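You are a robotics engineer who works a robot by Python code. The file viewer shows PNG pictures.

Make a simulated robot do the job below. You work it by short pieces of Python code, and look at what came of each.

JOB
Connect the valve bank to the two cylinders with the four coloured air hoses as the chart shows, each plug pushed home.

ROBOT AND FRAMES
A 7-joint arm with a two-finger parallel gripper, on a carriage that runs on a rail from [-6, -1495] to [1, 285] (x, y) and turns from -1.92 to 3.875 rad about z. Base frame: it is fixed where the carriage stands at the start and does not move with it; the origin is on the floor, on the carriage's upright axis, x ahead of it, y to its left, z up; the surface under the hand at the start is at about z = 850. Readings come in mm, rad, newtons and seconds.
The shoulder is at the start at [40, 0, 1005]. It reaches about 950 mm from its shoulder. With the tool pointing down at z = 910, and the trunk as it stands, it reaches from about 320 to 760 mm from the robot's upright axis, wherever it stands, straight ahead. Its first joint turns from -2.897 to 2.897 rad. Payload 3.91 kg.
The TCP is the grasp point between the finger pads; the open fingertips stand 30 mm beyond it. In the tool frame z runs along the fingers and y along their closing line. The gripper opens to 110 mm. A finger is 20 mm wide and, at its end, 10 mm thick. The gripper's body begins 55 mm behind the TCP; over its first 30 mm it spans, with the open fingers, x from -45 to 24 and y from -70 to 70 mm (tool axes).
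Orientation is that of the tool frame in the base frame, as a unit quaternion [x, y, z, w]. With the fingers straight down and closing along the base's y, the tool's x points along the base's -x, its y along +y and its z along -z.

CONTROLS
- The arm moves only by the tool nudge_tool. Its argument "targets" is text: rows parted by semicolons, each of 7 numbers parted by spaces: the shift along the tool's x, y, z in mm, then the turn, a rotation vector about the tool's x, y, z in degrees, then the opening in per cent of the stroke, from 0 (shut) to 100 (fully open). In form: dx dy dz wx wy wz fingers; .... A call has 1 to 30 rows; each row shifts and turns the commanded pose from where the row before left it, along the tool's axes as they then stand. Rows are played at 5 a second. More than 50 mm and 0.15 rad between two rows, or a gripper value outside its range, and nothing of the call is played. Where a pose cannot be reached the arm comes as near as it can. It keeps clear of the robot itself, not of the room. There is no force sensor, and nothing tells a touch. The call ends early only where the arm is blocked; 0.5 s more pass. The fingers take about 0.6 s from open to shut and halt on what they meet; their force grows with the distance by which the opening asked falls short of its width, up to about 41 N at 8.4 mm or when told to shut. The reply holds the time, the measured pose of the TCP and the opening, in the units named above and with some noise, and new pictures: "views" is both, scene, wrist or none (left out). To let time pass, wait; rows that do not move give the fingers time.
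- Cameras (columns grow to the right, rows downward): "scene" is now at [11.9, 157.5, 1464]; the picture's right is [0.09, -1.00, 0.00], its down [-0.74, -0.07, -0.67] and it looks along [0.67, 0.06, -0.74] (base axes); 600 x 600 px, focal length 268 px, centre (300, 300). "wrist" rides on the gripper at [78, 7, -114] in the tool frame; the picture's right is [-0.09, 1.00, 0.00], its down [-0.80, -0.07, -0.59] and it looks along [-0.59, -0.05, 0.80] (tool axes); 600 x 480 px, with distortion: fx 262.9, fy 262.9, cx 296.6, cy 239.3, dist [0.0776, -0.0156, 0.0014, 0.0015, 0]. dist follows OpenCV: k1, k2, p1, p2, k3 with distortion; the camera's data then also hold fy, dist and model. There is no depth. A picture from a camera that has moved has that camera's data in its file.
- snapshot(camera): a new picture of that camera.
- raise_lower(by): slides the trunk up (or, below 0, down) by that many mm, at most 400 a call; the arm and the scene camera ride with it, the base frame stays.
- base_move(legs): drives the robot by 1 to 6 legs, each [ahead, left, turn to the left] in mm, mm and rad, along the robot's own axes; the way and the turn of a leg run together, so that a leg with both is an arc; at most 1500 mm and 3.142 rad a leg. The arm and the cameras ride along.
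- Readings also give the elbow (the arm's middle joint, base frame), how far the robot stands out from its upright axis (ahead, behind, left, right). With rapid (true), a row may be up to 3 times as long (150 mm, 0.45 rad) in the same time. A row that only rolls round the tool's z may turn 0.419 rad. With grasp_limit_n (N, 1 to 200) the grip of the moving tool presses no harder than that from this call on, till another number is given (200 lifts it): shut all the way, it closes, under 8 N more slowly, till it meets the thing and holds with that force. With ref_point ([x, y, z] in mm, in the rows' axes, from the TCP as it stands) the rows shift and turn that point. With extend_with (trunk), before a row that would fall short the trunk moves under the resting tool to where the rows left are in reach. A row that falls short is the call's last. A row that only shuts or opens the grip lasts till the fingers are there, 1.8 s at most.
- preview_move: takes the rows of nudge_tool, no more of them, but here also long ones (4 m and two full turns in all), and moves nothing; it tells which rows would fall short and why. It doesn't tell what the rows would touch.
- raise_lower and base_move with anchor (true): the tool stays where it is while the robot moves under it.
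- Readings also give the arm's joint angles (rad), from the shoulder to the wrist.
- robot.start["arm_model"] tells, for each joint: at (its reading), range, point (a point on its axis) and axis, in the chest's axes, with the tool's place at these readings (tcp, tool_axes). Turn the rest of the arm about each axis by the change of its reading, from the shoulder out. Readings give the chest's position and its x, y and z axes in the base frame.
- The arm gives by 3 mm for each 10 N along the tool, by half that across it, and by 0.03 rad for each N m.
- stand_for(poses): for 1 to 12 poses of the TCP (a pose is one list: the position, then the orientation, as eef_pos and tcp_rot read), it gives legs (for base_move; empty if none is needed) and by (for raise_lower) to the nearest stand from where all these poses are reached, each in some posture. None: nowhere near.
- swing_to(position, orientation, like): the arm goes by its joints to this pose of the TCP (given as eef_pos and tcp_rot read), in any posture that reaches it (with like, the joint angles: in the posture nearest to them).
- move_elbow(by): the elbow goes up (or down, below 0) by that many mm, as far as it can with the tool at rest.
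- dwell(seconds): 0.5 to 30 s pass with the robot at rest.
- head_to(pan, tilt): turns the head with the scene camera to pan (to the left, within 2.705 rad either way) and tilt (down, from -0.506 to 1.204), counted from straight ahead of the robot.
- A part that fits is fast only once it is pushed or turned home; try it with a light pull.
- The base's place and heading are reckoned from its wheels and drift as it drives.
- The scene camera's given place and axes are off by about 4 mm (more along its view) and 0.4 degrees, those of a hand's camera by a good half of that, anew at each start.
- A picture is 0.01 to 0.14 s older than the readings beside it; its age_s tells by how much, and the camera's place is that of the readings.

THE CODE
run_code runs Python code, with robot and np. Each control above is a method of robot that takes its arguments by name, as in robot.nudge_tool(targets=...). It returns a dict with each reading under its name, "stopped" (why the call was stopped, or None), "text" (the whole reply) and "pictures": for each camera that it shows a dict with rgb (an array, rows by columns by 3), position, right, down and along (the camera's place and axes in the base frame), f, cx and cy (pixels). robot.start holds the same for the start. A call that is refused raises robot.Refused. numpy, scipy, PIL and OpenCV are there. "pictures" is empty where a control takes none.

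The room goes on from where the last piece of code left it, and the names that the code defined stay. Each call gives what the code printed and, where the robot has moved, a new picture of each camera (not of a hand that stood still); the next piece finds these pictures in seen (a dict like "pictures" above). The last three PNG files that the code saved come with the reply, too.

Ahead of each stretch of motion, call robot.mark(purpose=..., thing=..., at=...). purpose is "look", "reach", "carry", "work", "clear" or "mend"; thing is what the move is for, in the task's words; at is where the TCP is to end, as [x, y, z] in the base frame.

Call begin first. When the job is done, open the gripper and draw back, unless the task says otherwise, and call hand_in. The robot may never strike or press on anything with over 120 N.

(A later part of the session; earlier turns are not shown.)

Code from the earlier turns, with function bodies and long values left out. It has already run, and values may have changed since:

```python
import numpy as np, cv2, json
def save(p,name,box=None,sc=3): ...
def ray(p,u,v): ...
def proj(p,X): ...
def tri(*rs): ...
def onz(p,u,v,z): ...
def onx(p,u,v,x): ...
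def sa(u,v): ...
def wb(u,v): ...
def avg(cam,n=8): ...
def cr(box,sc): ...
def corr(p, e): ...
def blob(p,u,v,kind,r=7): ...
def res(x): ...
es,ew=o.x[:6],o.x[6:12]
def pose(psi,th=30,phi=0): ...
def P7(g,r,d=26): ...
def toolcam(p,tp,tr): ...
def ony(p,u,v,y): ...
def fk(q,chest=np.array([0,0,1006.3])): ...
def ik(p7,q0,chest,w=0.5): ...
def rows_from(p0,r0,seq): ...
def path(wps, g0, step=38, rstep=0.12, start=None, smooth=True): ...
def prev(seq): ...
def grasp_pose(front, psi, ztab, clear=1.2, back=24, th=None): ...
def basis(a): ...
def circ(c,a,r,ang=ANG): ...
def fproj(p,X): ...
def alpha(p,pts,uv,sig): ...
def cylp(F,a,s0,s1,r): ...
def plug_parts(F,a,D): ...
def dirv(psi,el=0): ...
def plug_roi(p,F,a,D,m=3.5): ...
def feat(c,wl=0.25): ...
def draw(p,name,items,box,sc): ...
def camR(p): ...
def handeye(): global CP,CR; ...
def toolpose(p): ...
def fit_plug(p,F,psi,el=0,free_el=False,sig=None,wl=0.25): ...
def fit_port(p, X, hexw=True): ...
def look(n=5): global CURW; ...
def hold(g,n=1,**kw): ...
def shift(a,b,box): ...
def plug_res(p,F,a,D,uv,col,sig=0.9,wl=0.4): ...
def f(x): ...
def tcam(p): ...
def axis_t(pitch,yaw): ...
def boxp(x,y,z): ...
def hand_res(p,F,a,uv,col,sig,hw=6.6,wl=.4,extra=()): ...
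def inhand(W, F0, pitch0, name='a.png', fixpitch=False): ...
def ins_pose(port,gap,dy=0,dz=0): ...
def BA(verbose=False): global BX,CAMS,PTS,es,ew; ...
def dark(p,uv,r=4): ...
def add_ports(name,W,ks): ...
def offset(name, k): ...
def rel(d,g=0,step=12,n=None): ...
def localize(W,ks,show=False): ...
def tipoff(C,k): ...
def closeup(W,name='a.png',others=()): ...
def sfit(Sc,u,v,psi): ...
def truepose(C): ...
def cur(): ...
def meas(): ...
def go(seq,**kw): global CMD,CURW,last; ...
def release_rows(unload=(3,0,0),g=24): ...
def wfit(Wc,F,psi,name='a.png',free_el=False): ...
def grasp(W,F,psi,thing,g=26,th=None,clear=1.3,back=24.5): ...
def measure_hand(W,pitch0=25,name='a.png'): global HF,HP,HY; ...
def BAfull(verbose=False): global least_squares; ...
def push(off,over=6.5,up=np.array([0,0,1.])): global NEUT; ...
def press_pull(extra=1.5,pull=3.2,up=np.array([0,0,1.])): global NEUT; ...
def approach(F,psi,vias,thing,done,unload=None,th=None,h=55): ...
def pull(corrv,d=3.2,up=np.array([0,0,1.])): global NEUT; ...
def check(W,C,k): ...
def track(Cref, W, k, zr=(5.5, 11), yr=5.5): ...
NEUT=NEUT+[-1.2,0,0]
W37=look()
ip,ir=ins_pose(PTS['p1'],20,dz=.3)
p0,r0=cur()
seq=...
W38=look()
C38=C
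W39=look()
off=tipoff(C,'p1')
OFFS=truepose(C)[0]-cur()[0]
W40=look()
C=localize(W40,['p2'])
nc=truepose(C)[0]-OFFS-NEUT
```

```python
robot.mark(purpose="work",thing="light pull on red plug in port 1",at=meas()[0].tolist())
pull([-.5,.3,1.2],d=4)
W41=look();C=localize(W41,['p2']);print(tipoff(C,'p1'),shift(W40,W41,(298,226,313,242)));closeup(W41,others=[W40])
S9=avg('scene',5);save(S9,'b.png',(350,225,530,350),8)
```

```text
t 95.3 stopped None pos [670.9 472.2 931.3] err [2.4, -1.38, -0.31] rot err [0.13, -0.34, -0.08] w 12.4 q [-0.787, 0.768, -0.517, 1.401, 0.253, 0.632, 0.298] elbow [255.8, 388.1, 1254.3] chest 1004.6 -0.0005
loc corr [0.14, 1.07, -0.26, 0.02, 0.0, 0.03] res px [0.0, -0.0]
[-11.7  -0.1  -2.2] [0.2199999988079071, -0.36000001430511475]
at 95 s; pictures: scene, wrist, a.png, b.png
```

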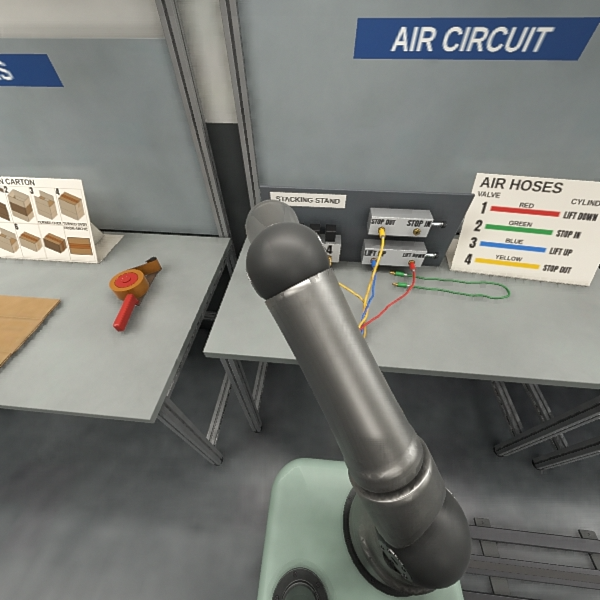

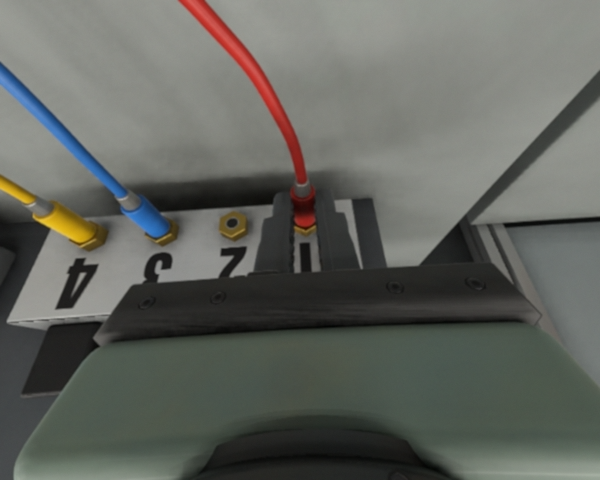

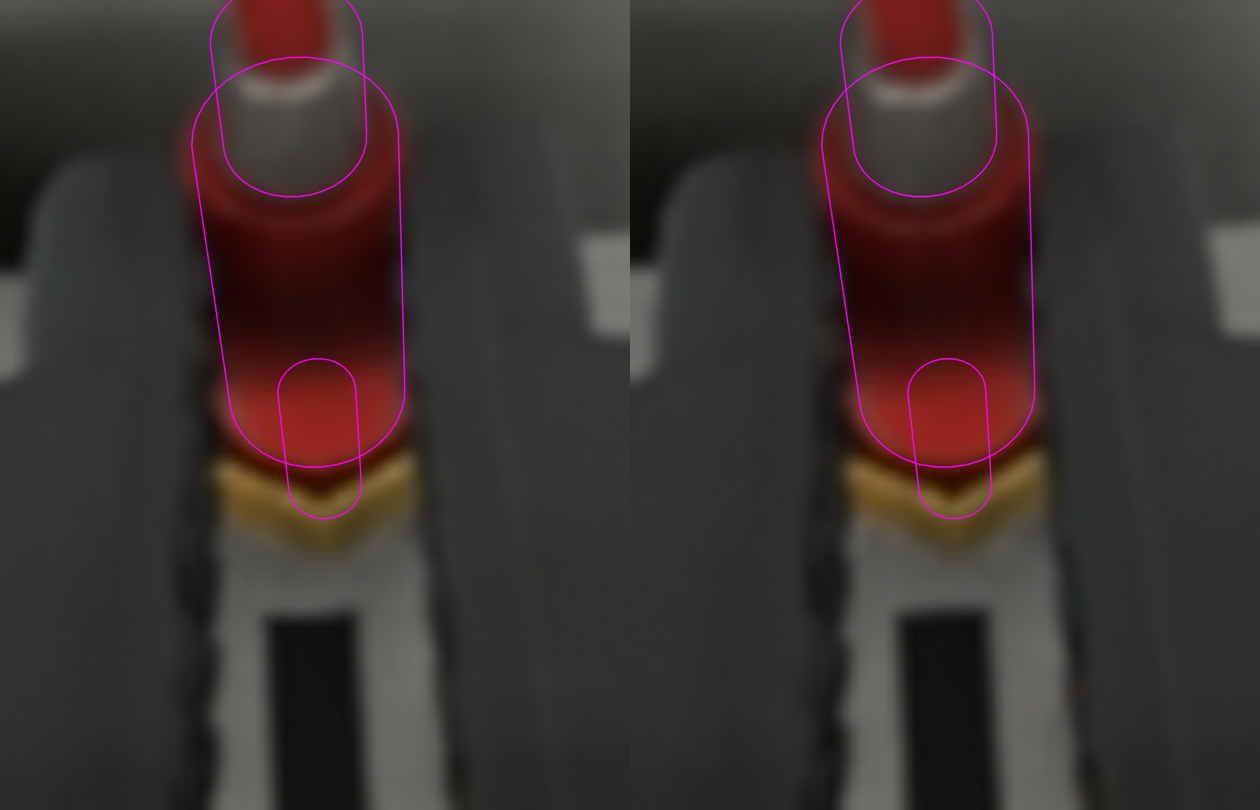

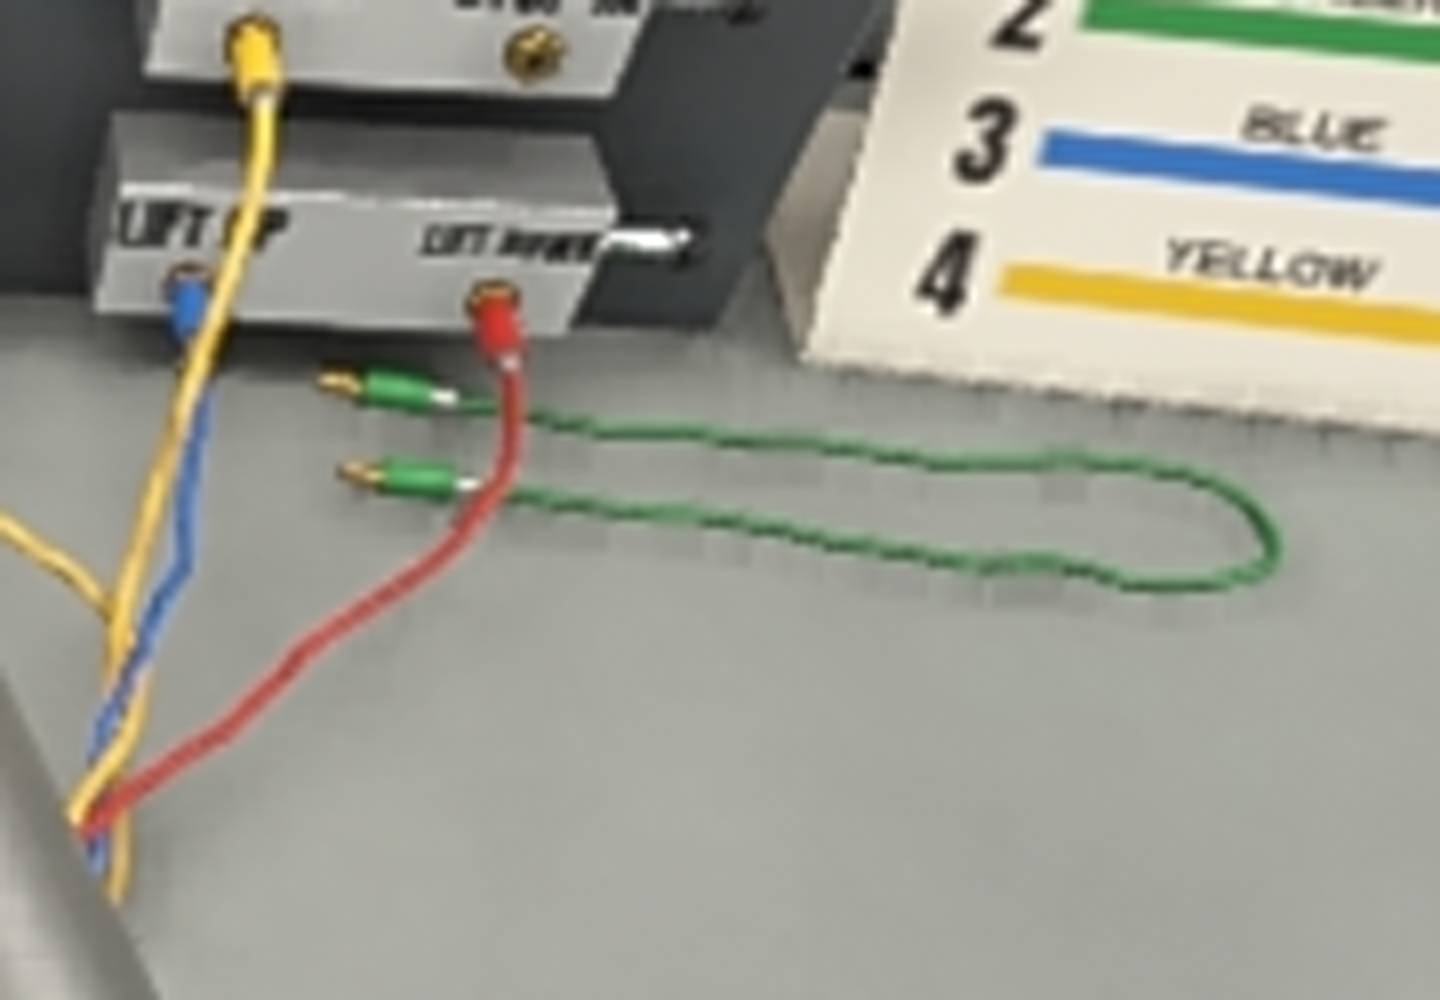

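```python
S9c=corr(S9,es);s9=cr((350,225),8)
print(np.array([onz(S9c,*s9(*q),853.5) for q in[(1150,587),(1230,582),(1265,567),(1277,545),(1258,510),(1215,480),(1150,467)]]))
def hose_pose(c,psi,th,clear=.8):
    r=pose(psi,th);return np.array([c[0],c[1],850.6+clear])-4*dirv(psi)-r.apply([10,0,30]),r
gp,gr=hose_pose((651,-243),-5,16);pre=gp+[-8,0,55]
p,r=cur();rows,st=release_rows(NEUT+[-.8,0,0]-p);out=st[0]-34*st[1].apply([0,0,1.])
seq=path([(out,st[1],25),(np.array([585,385,1030.]),pose(0,24),28),(np.array([550,180,1065.]),pose(-2,22),28),(np.array([590,-120,1020.]),pose(-4,18),28),(pre,gr,28)],24,start=st,step=42,rstep=.125)
t=robot.preview_move(targets=rows_from(*cur(),rows+seq))['text'];print(len(seq),t,max(np.linalg.norm(a[0]-b[0]) for a,b in zip(seq,seq[1:])))
g2,r2=hose_pose((480,-363),-28,16)
print(robot.preview_move(targets=rows_from(*cur(),[(out,st[1],25),(pre,gr,28),(gp,gr,28),(g2,r2,3)]))['text'])
```

```text
[[ 612.3 -188.5  853.5]
 [ 617.4 -220.1  853.5]
 [ 626.6 -236.8  853.5]
 [ 639.1 -246.4  853.5]
 [ 658.2 -247.   853.5]
 [ 674.1 -236.9  853.5]
 [ 679.7 -213.9  853.5]]
22 every row is in reach 47.4933197417613
every row is in reach
at 95 s; pictures: scene, wrist
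```

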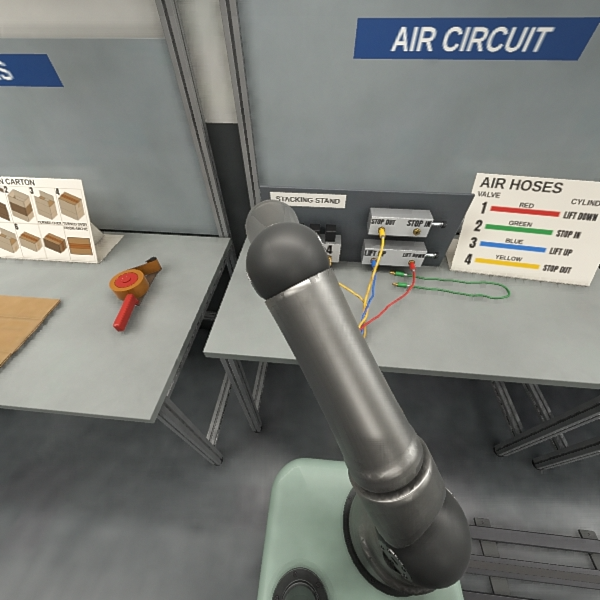

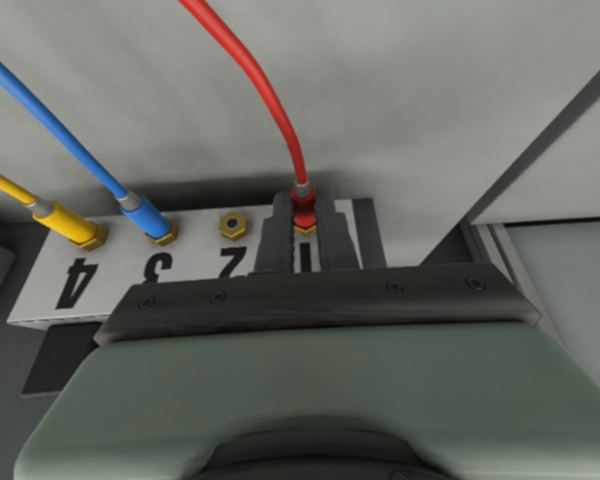

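```python
gp,gr=hose_pose((649,-247),-3,16);pre=gp+[-8,0,55]
seq=path([(out,st[1],25),(np.array([585,385,1030.]),pose(0,24),28),(np.array([550,180,1065.]),pose(-1,22),28),(np.array([590,-120,1020.]),pose(-2,18),28),(pre,gr,28)],24,start=st,step=40,rstep=.125)
robot.mark(purpose="clear",thing="red hose plug in port 1",at=out.tolist());go(rows)
robot.mark(purpose="reach",thing="green hose",at=gp.tolist());go(seq)
W42=look();W42c=corr(W42,ew)
def hose_pts(Wc,z,col='g'):
    im=Wc['rgb'];m=(im[...,1]-np.maximum(im[...,0],im[...,2])>22);m[275:]=False
    v,u=np.nonzero(m);K=np.array([[Wc['f'],0,Wc['cx']],[0,Wc['fy'],Wc['cy']],[0,0,1.]])
    xy=cv2.undistortPoints(np.stack([u,v],1).astype(float)[:,None],K,np.array(Wc['dist']))[:,0]
    d=xy[:,:1]*Wc['right']+xy[:,1:]*Wc['down']+Wc['along'];return Wc['position']+d*((z-Wc['position'][2])/d[:,2:])
X=hose_pts(W42c,854);X=X[(X[:,1]<-215)&(X[:,0]<720)]
for x in range(618,684,6):
    m=np.abs(X[:,0]-x)<2
    if m.any(): print(x,round(np.median(X[m,1]),1),round(np.ptp(X[m,1]),1))
save(W42,'a.png',(200,60,460,290),4)
```

```text
t 96.0 stopped None pos [670.6 473.6 933.2] err [-1.03, 0.01, 2.45] rot err [-0.01, 0.07, 0.42] w 26.3 q [-0.78, 0.77, -0.51, 1.391, 0.255, 0.644, 0.288] elbow [257.1, 388.8, 1256.4] chest 1004.7 0.0
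t 101.3 stopped None pos [ 640.5 -247.1  937.3] err [2.11, -0.24, -0.69] rot err [0.18, 0.19, 0.11] w 30.6 q [0.487, 1.061, -0.56, 0.775, 0.707, 1.22, -0.876] elbow [337.0, 21.3, 1159.8] chest 1003.9 0.0001
618 -217.4 7.1
624 -225.3 22.1
630 -236.5 18.2
636 -243.6 9.6
642 -246.4 7.0
648 -247.8 6.1
654 -248.0 6.4
660 -247.2 6.9
666 -245.3 8.7
672 -241.0 12.1
678 -231.5 26.5
at 101 s; pictures: scene, wrist, a.png
```

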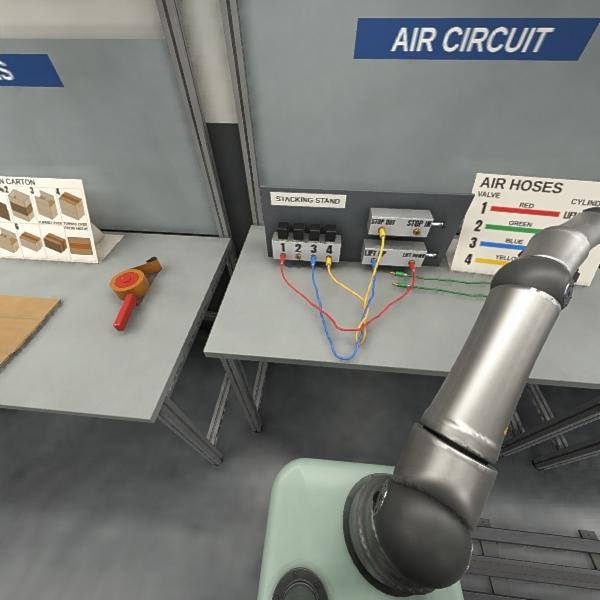

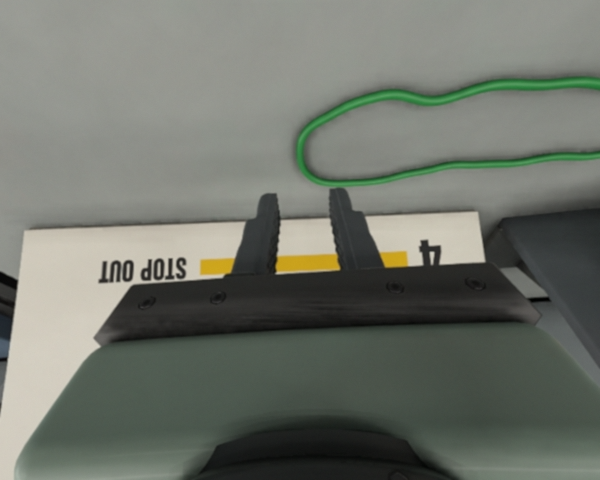

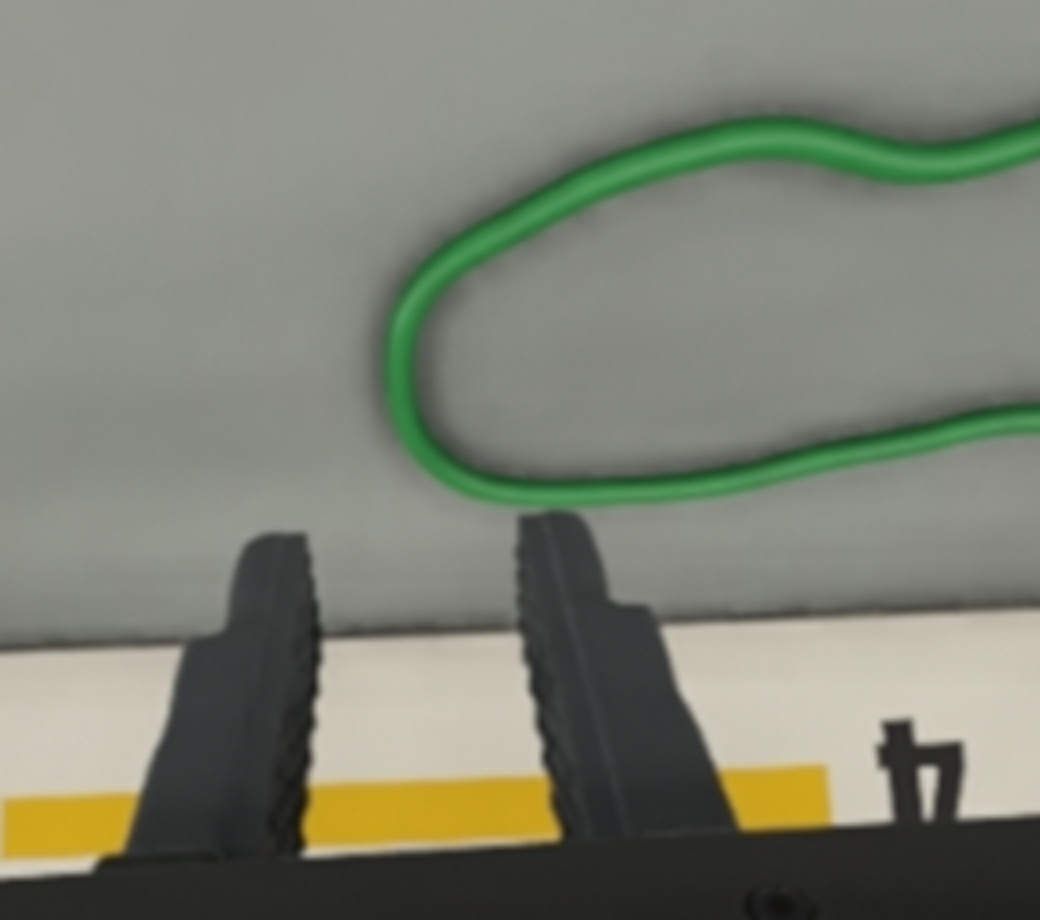

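```python
gp,gr=hose_pose((650,-247.5),-2,16,clear=.7)
d=cur()[0]-toolpose(W42)[0];d[2]=(cur()[0][2]-meas()[0][2])*.5
seq=path([(gp+d,gr,20)],28,step=22)
go(seq+[(seq[-1][0],seq[-1][1],2.5)])
W43=look();save(W43,'a.png',(230,140,390,280),6)
```

```text
t 103.8 stopped None pos [ 648.5 -249.2  883.8] err [3.25, -1.57, 0.59] rot err [0.18, 0.27, 0.05] w 5.6 q [0.496, 1.131, -0.525, 0.778, 0.714, 1.145, -0.908] elbow [346.1, 11.7, 1136.0] chest 1003.9 0.0001
at 104 s; pictures: scene, wrist, a.png
```

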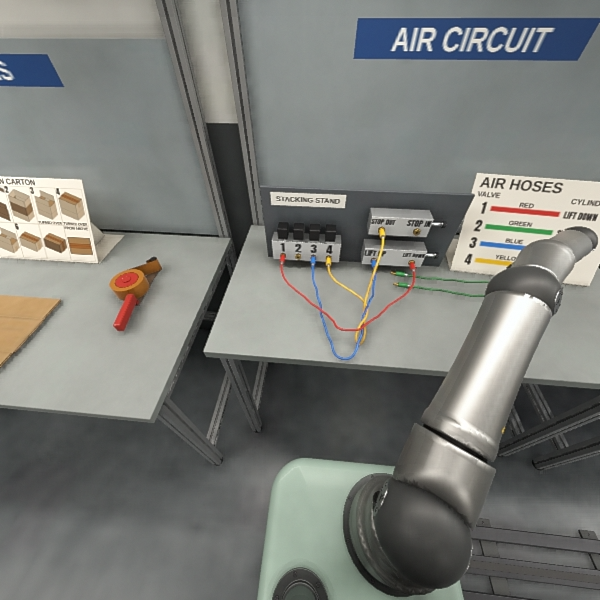

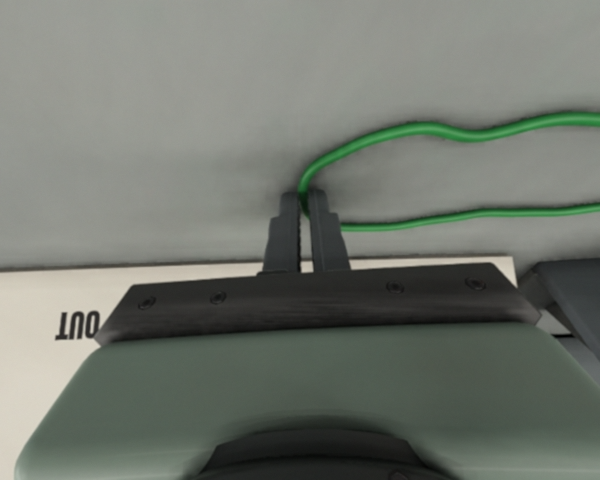

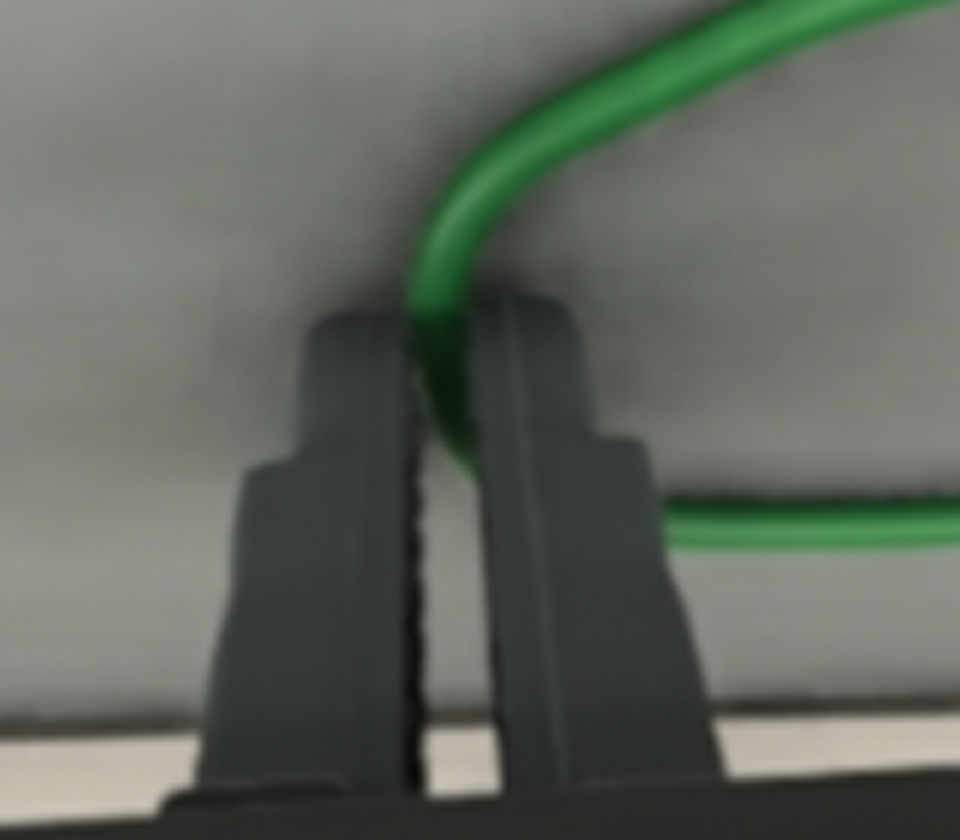

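```python
a1,r1_=hose_pose((550,-272),-18,16,clear=4.5);a2,r2_=hose_pose((465,-355),-29,16,clear=4.5)
p0,r0=cur()
seq=path([(p0+[-8,-2,4],r0,2.5),(a1,r1_,2.5),(a2,r2_,2.5)],2.5,step=22,rstep=.1);prev(seq)
robot.mark(purpose="work",thing="draw the green hose out from under the cylinder",at=a2.tolist())
go(seq)
S10=avg('scene',4);save(S10,'a.png',(370,240,600,400),6)
```

```text
12 every row is in reach
t 106.6 stopped None pos [ 464.6 -353.6  883. ] err [1.88, 0.08, -3.66] rot err [0.42, 0.07, 0.02] w 5.6 q [0.609, 0.955, -0.648, 1.22, 0.808, 0.962, -0.89] elbow [296.7, -7.9, 1200.4] chest 1004.1 0.0
at 107 s; pictures: scene, wrist, a.png
```

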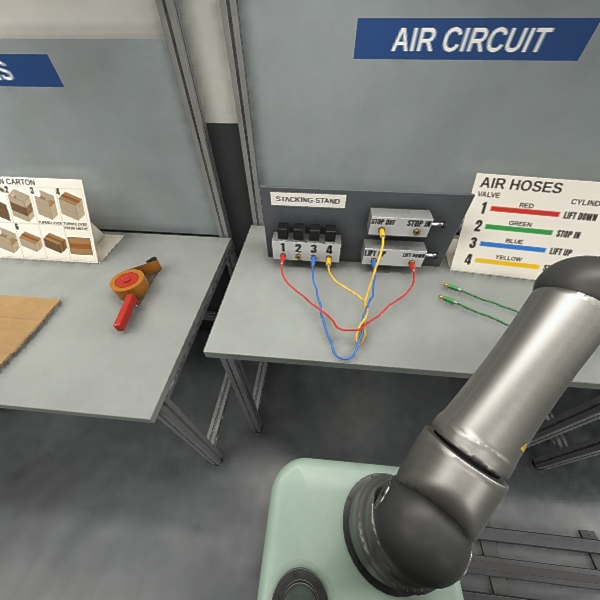

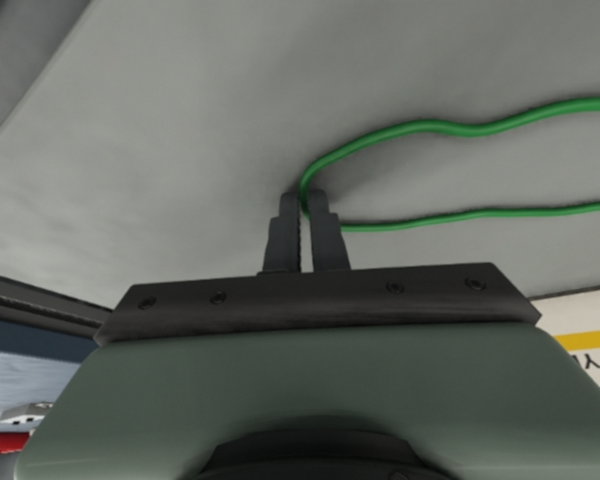

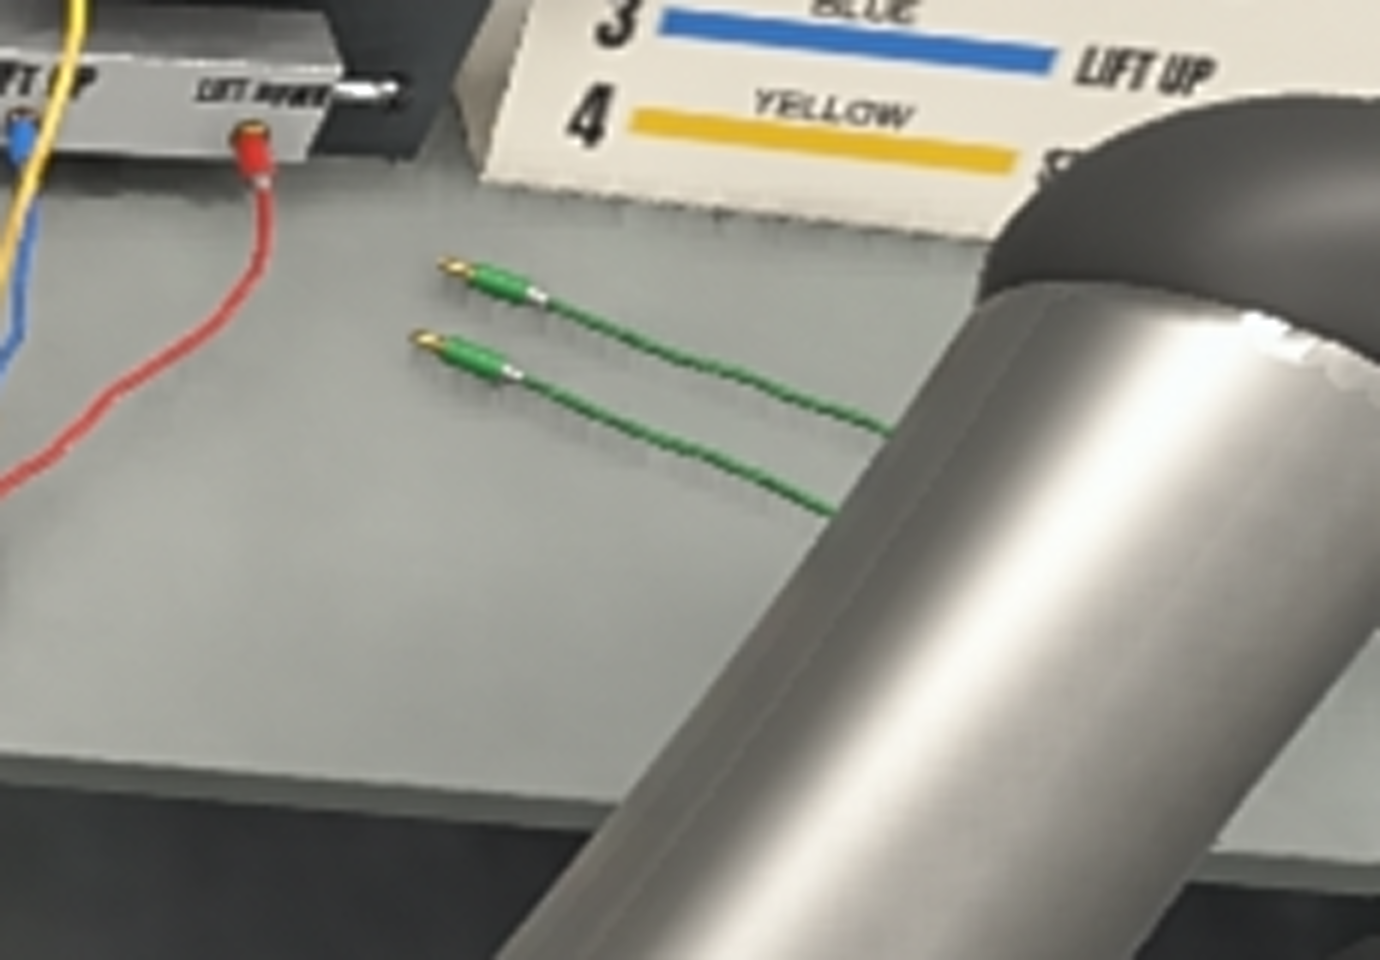

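```python
S10c=corr(S10,es);s10=cr((370,240),6)
FgA,pgA=sfit(S10c,*s10(500,283),55);FgB,pgB=sfit(S10c,*s10(474,358),57);print(FgA,pgA,FgB,pgB)
gp,gr=grasp_pose(FgB,pgB,850.3,back=24.5);pre=gp+[0,0,58]-12*dirv(pgB)
p0,r0=cur()
rows=[(p0,r0,18)]
seq=path([(p0+[0,2,35],r0,22),(np.array([520,-210,965.]),pose(15,22),28),(pre,gr,28)],18,step=34,rstep=.125)
print(robot.preview_move(targets=rows_from(*cur(),rows+seq))['text'])
robot.mark(purpose="clear",thing="green hose",at=(p0+[0,2,35]).tolist());go(rows)
robot.mark(purpose="reach",thing="green hose plug",at=gp.tolist());go(seq)
W44=look();W44c=corr(W44,ew);FgA,pgA,_=wfit(W44c,FgA,pgA,None);FgB,pgB,_=wfit(W44c,FgB,pgB)
```

```text
[655.3 -63.5 856.9] 60.910175735772874 [599.6 -34.9 856.9] 60.67559165602069
every row is in reach
t 107.1 stopped None pos [ 464.4 -353.7  883. ] err [1.72, -0.03, -3.66] rot err [0.42, 0.07, 0.01] w 19.4 q [0.609, 0.955, -0.648, 1.22, 0.808, 0.963, -0.888] elbow [296.7, -7.9, 1200.4] chest 1004.1 0.0
t 110.7 stopped None pos [580.9 -72.2 941. ] err [0.91, -2.32, 0.07] rot err [0.17, 0.17, 0.27] w 30.4 q [0.463, 0.716, -0.236, 1.379, 0.634, 1.21, -1.984] elbow [286.4, 66.3, 1266.0] chest 1003.8 0.0
plug [655.5 -64.8 857.8] 61.8 -0.0
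plug [600.5 -35.7 857.8] 61.7 -0.0
at 111 s; pictures: scene, wrist, a.png
```

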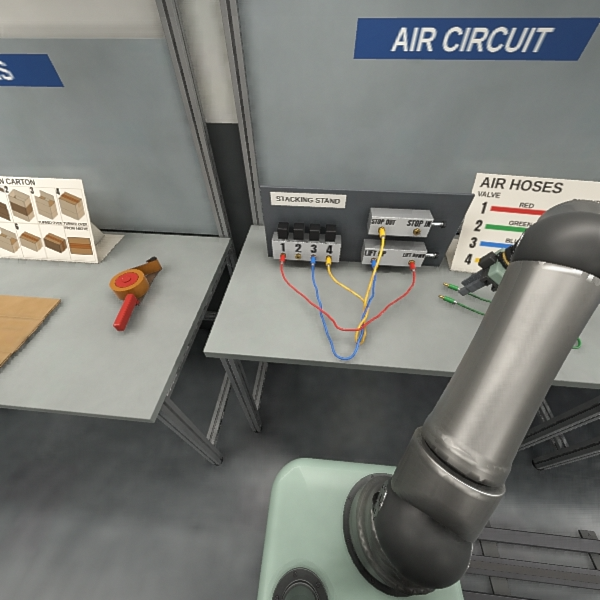

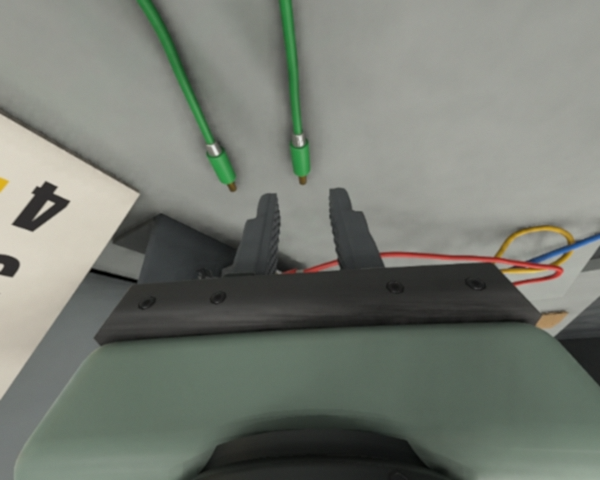

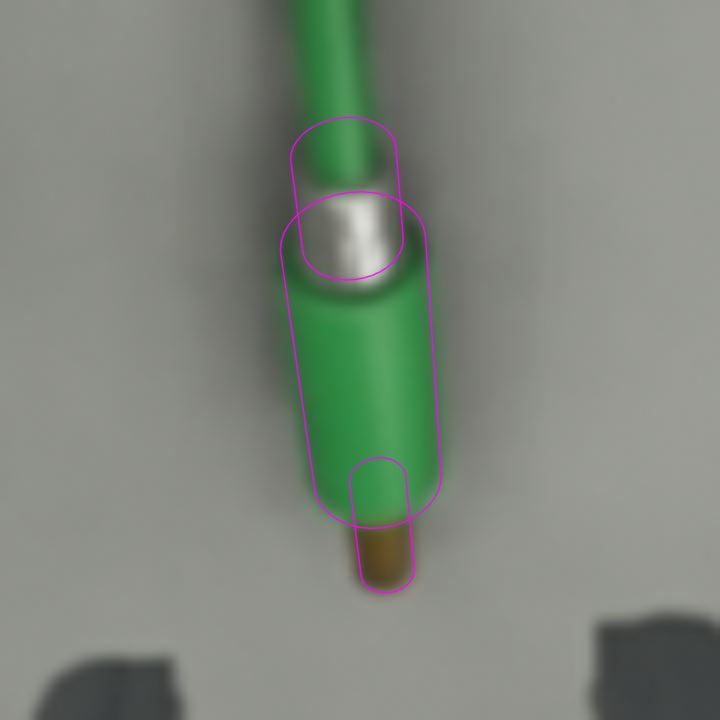

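```python
grasp(W44,FgB,pgB,"green hose plug",clear=1.3)
W45=look();measure_hand(W45)
wfit(corr(W45,ew),FgA,pgA,None)
# where the red hose crosses the yellow one
wv=corr(W44,ew)
for a,b in [((357,330),(560,270)),((382,314),(490,258))]: print(tri(ray(S10c,*a),ray(wv,*b)))
```

```text
t 112.4 stopped None pos [587.7 -57.2 883. ] err [0.78, 1.06, 0.02] rot err [0.29, 0.18, 0.18] w 12.5 q [0.443, 0.785, -0.223, 1.428, 0.675, 1.107, -2.042] elbow [305.3, 64.9, 1249.6] chest 1004.3 0.0
in hand F [-11.99, 0.17, 33.89] tip [-24.72, 0.22, 40.17] pitch 26.3 yaw 0.2 slide -2.95
plug [656.8 -65.1 857.8] 61.6 -0.0
(array([426.5, 244. , 898.9]), [1.64, 1.64])
(array([488.7, 171.6, 893.2]), [0.65, 0.65])
at 112 s; pictures: scene, wrist, a.png
```

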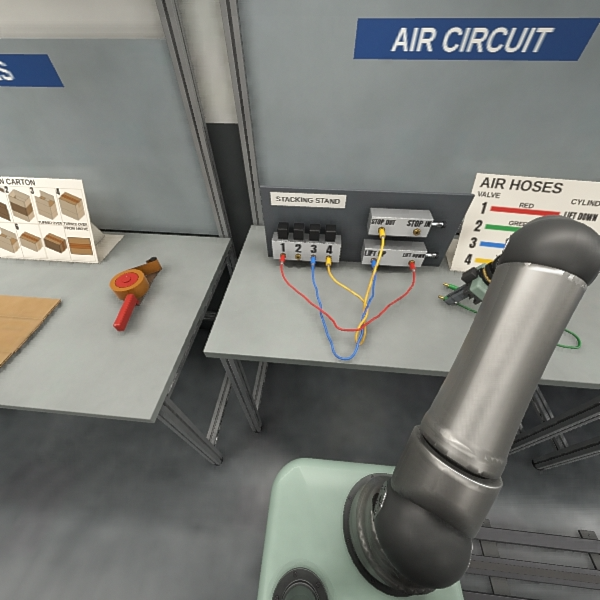

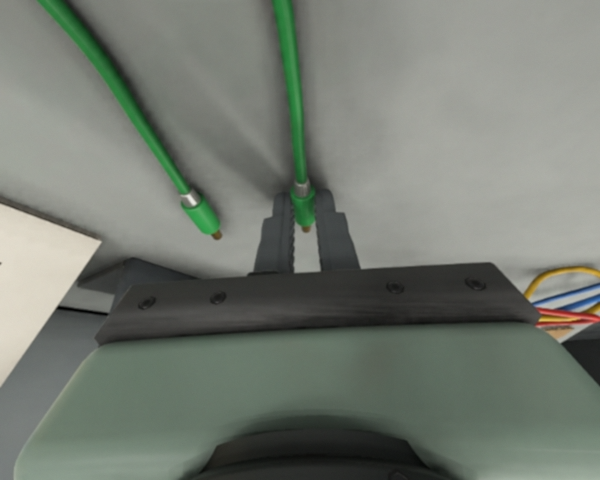

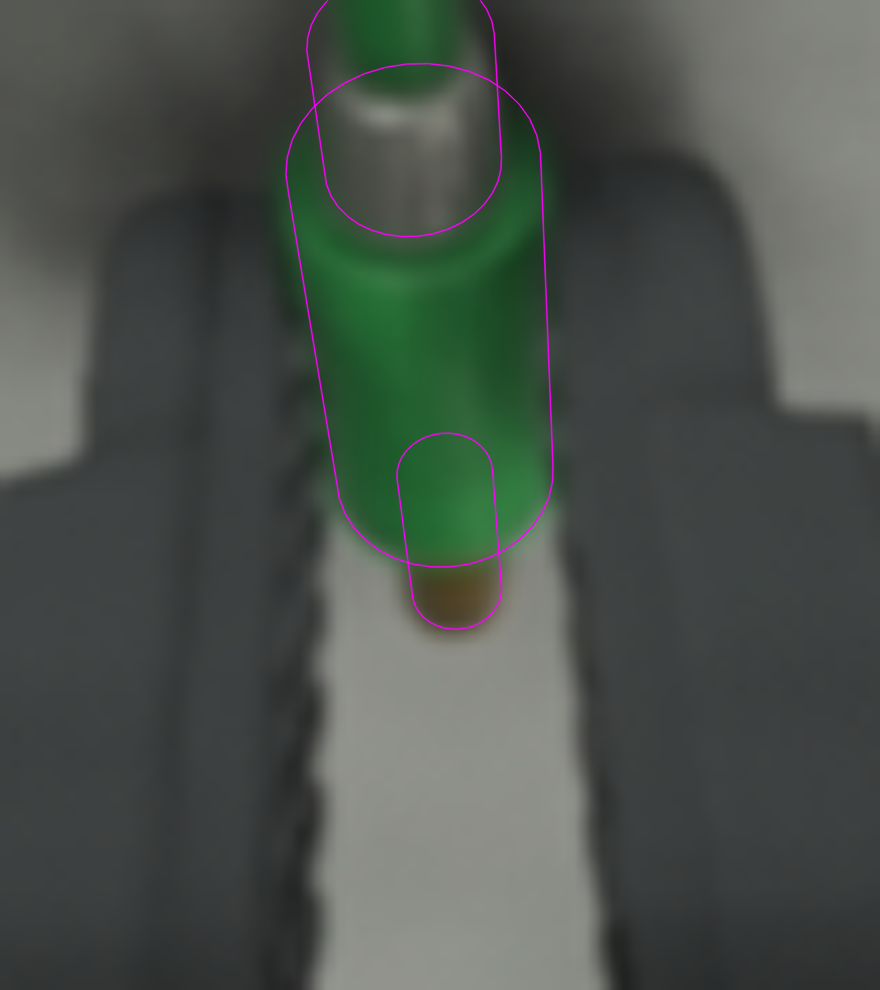

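```python
HP=25.8
ip,ir=ins_pose(PTS['p2'],20,dz=.3)
p0,r0=cur()
seq=path([(p0+[-6,6,45],pose(63,25),0),(np.array([525,95,1010.]),pose(70,25),0),(np.array([505,270,1010.]),pose(56,25),0),(np.array([558,392,966.]),pose(22,25),0),(np.array([610,420,938.]),pose(3,25.7),0),(ip,ir,0)],0,step=27,rstep=.115);prev(seq)
robot.mark(purpose="carry",thing="green hose plug to valve port 2",at=ip.tolist())
go(seq)
W46=look();C=localize(W46,['p2']);off=tipoff(C,'p2');print(off,truepose(C)[0]-cur()[0]);C46=C
closeup(W46,others=[W45])
```

```text
27 every row is in reach
t 118.3 stopped None pos [640.1 423.3 929.8] err [-0.03, 0.39, 0.16] rot err [0.18, -0.12, 0.64] w 12.5 q [-0.735, 0.642, -0.461, 1.609, 0.195, 0.524, 0.262] elbow [240.7, 357.0, 1287.8] chest 1003.4 0.0002
loc corr [-0.03, -0.07, -0.05, -0.0, 0.0, -0.0] res px [-0.0, -0.0]
[19.3 -1.2 -1. ] [0.7 0.6 0.6]
at 118 s; pictures: scene, wrist, a.png
```

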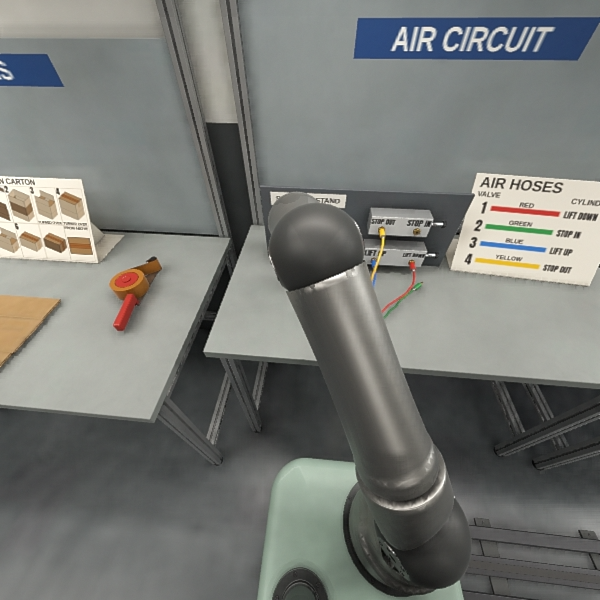

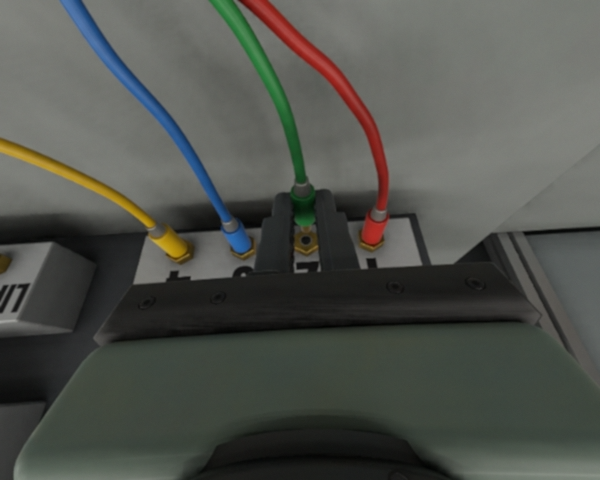

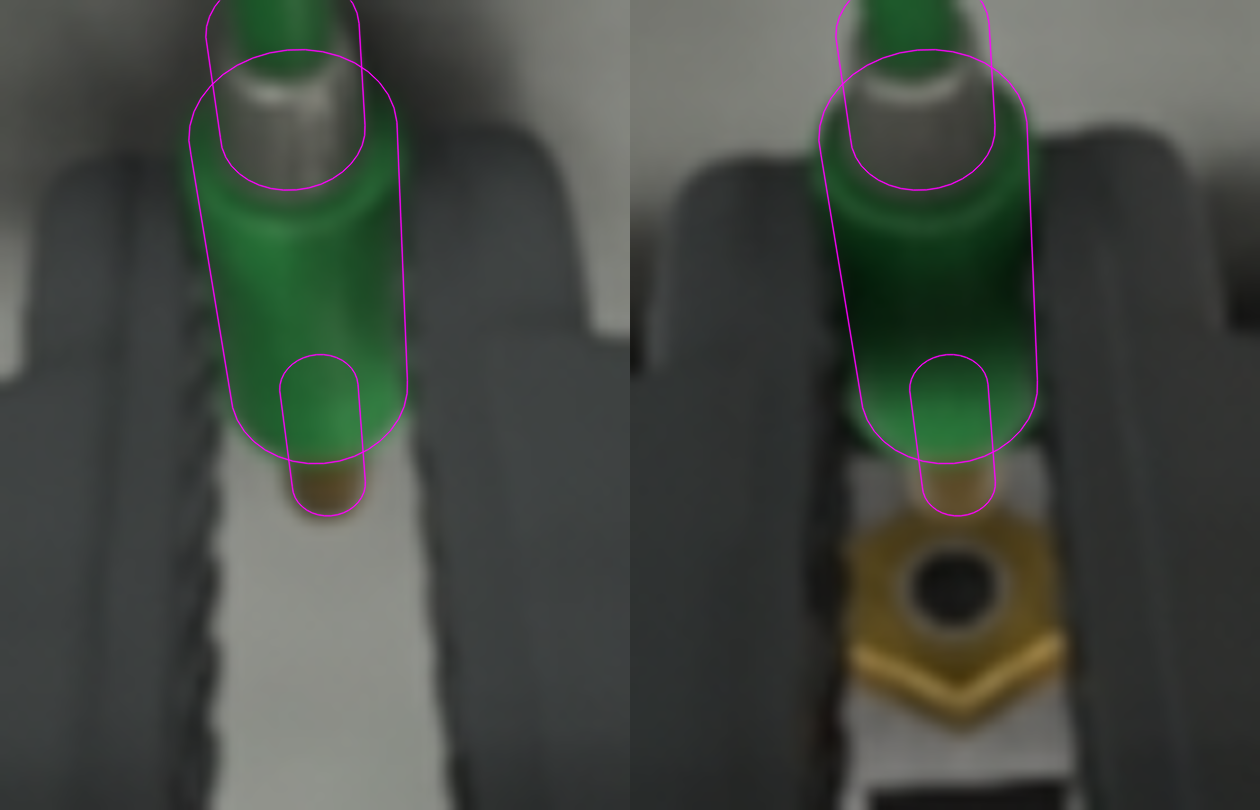

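```python
robot.mark(purpose="work",thing="green hose plug into valve port 2",at=(cur()[0]+off+[14,0,0]).tolist())
go(rel(off+[-5,0.2,.4],step=7))
W47=look();C=track(C46,W47,'p2');off=tipoff(C,'p2');OFFS=truepose(C)[0]-cur()[0];print(off,OFFS);check(W47,C,'p2')
```

```text
t 119.5 stopped None pos [653.7 422.4 931.5] err [-0.76, 0.43, 2.4] rot err [0.11, 0.15, 0.38] w 12.5 q [-0.709, 0.668, -0.454, 1.552, 0.201, 0.559, 0.255] elbow [249.8, 356.5, 1284.3] chest 1003.4 0.0001
track [0.06, 0.3, -0.8]
[ 6.1 -0.  -2.6] [-0.3  0.7  3. ]
at 120 s; pictures: scene, wrist, a.png
```

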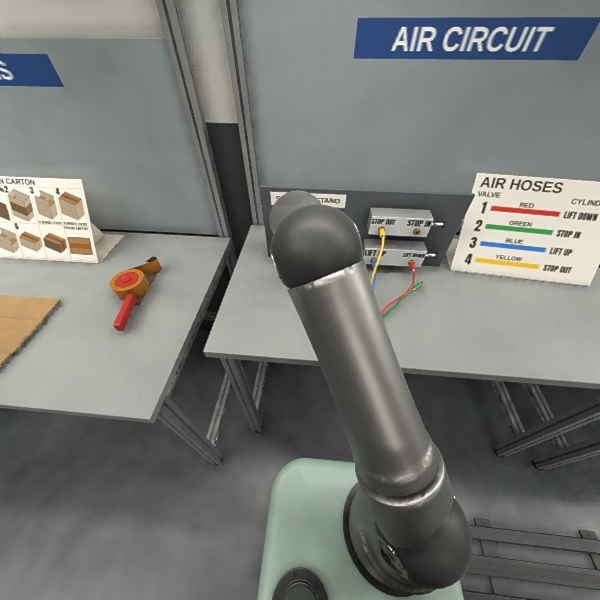

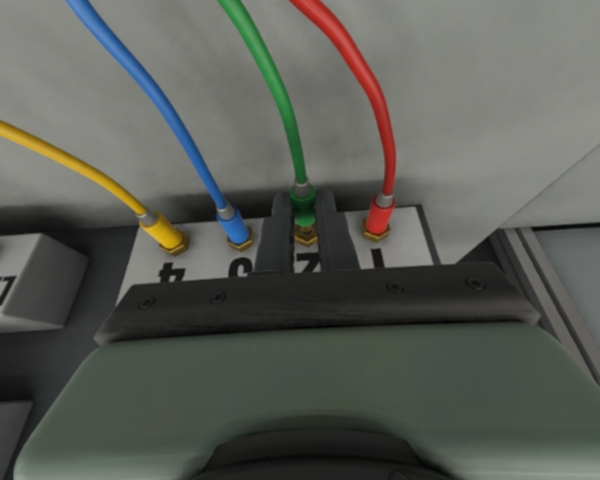

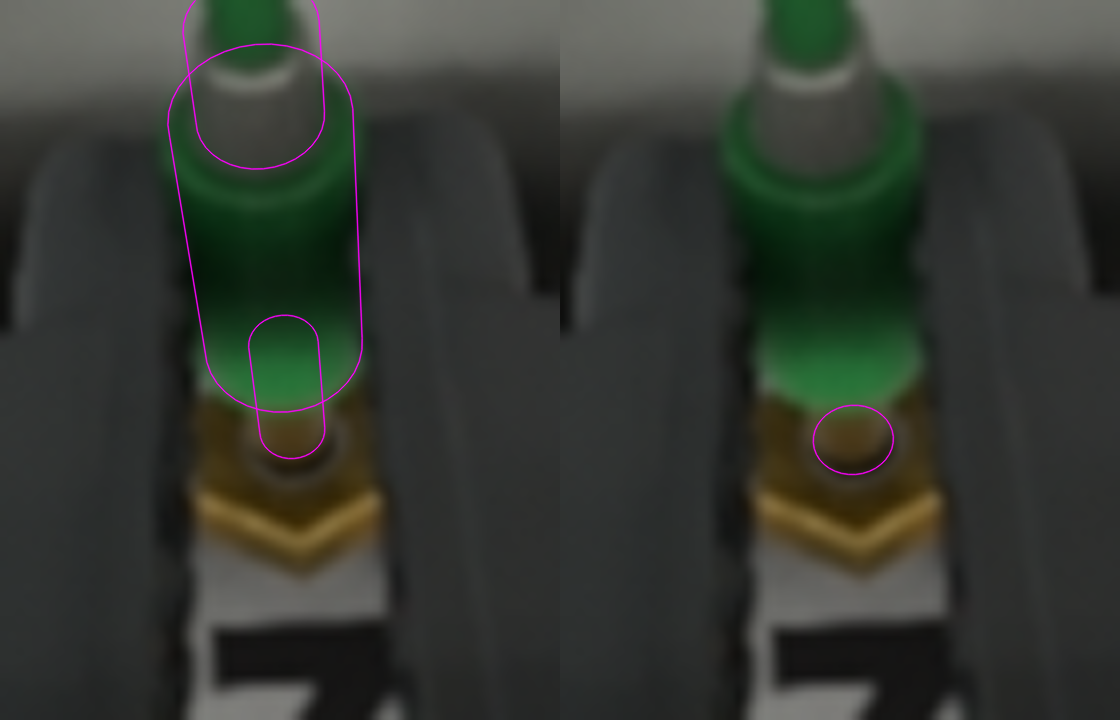

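```python
go(rel([2.6,0.1,-1.9],step=4))
W48=look();C=track(C46,W48,'p2');off=tipoff(C,'p2');OFFS=truepose(C)[0]-cur()[0];print(off,OFFS);check(W48,C,'p2')
```

```text
t 120.3 stopped None pos [656.8 422.1 928.6] err [-0.26, 0.08, 1.45] rot err [0.15, 0.14, 0.32] w 12.5 q [-0.703, 0.677, -0.45, 1.546, 0.202, 0.557, 0.253] elbow [252.3, 358.5, 1275.8] chest 1003.4 -0.0001
track [0.04, -0.6, 0.1]
[ 4.  -0.3  0.6] [-0.8  0.9  1.7]
at 120 s; pictures: scene, wrist, a.png
```

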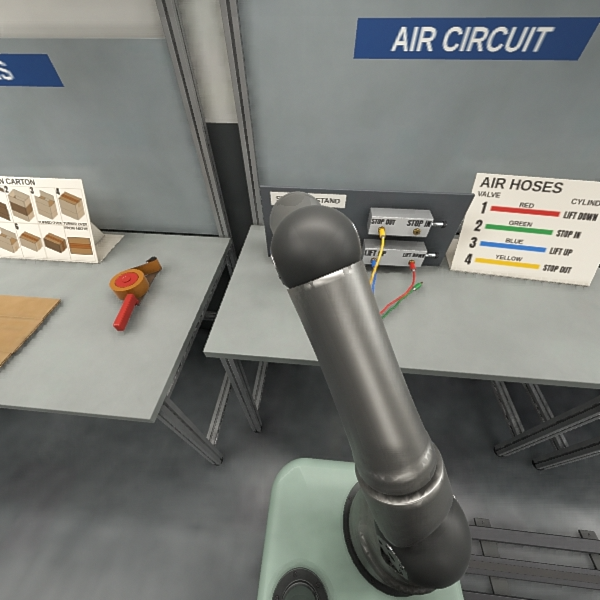

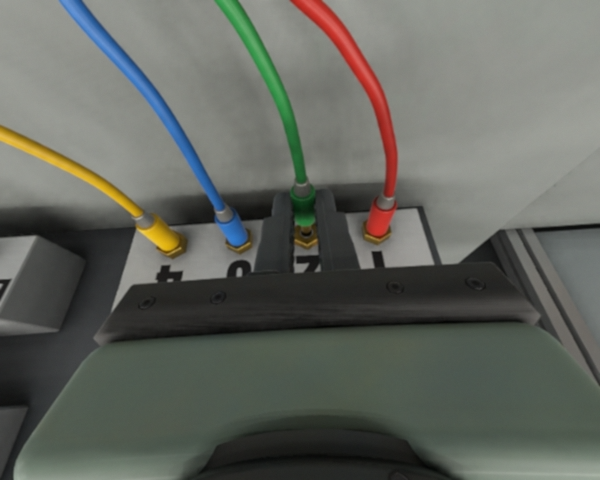

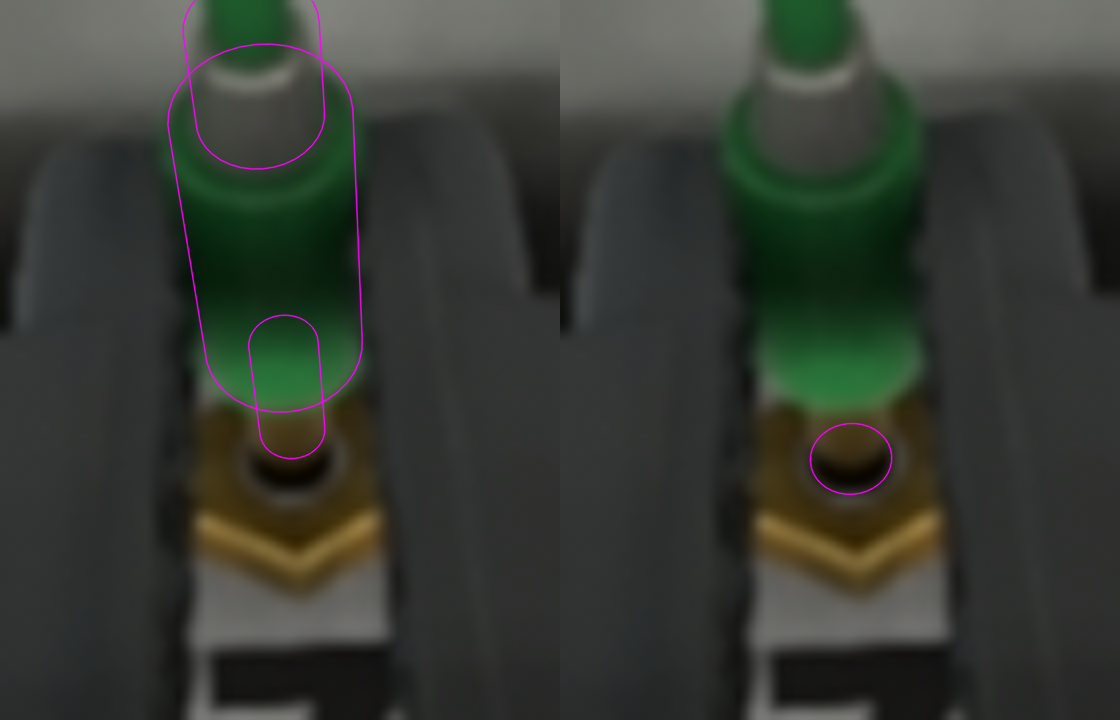

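```python
push(np.array([4.0,-.15,.6]),over=7.5)
W49=look();C=track(C46,W49,'p2',zr=(7.5,12.5));nc=truepose(C)[0]-OFFS-NEUT;print(tipoff(C,'p2'),nc);closeup(W49,others=[W48])
```

```text
t 124.8 stopped None pos [674.3 422.2 930.4] err [-7.86, 0.3, 4.3] rot err [0.01, 0.87, 0.22] w 12.5 q [-0.665, 0.719, -0.433, 1.457, 0.211, 0.611, 0.241] elbow [265.4, 358.1, 1267.1] chest 1004.0 0.0016
track [0.18, -0.2, -0.4]
[-13.5  -0.2  -0.4] [0.2 0.2 0.9]
at 125 s; pictures: scene, wrist, a.png
```

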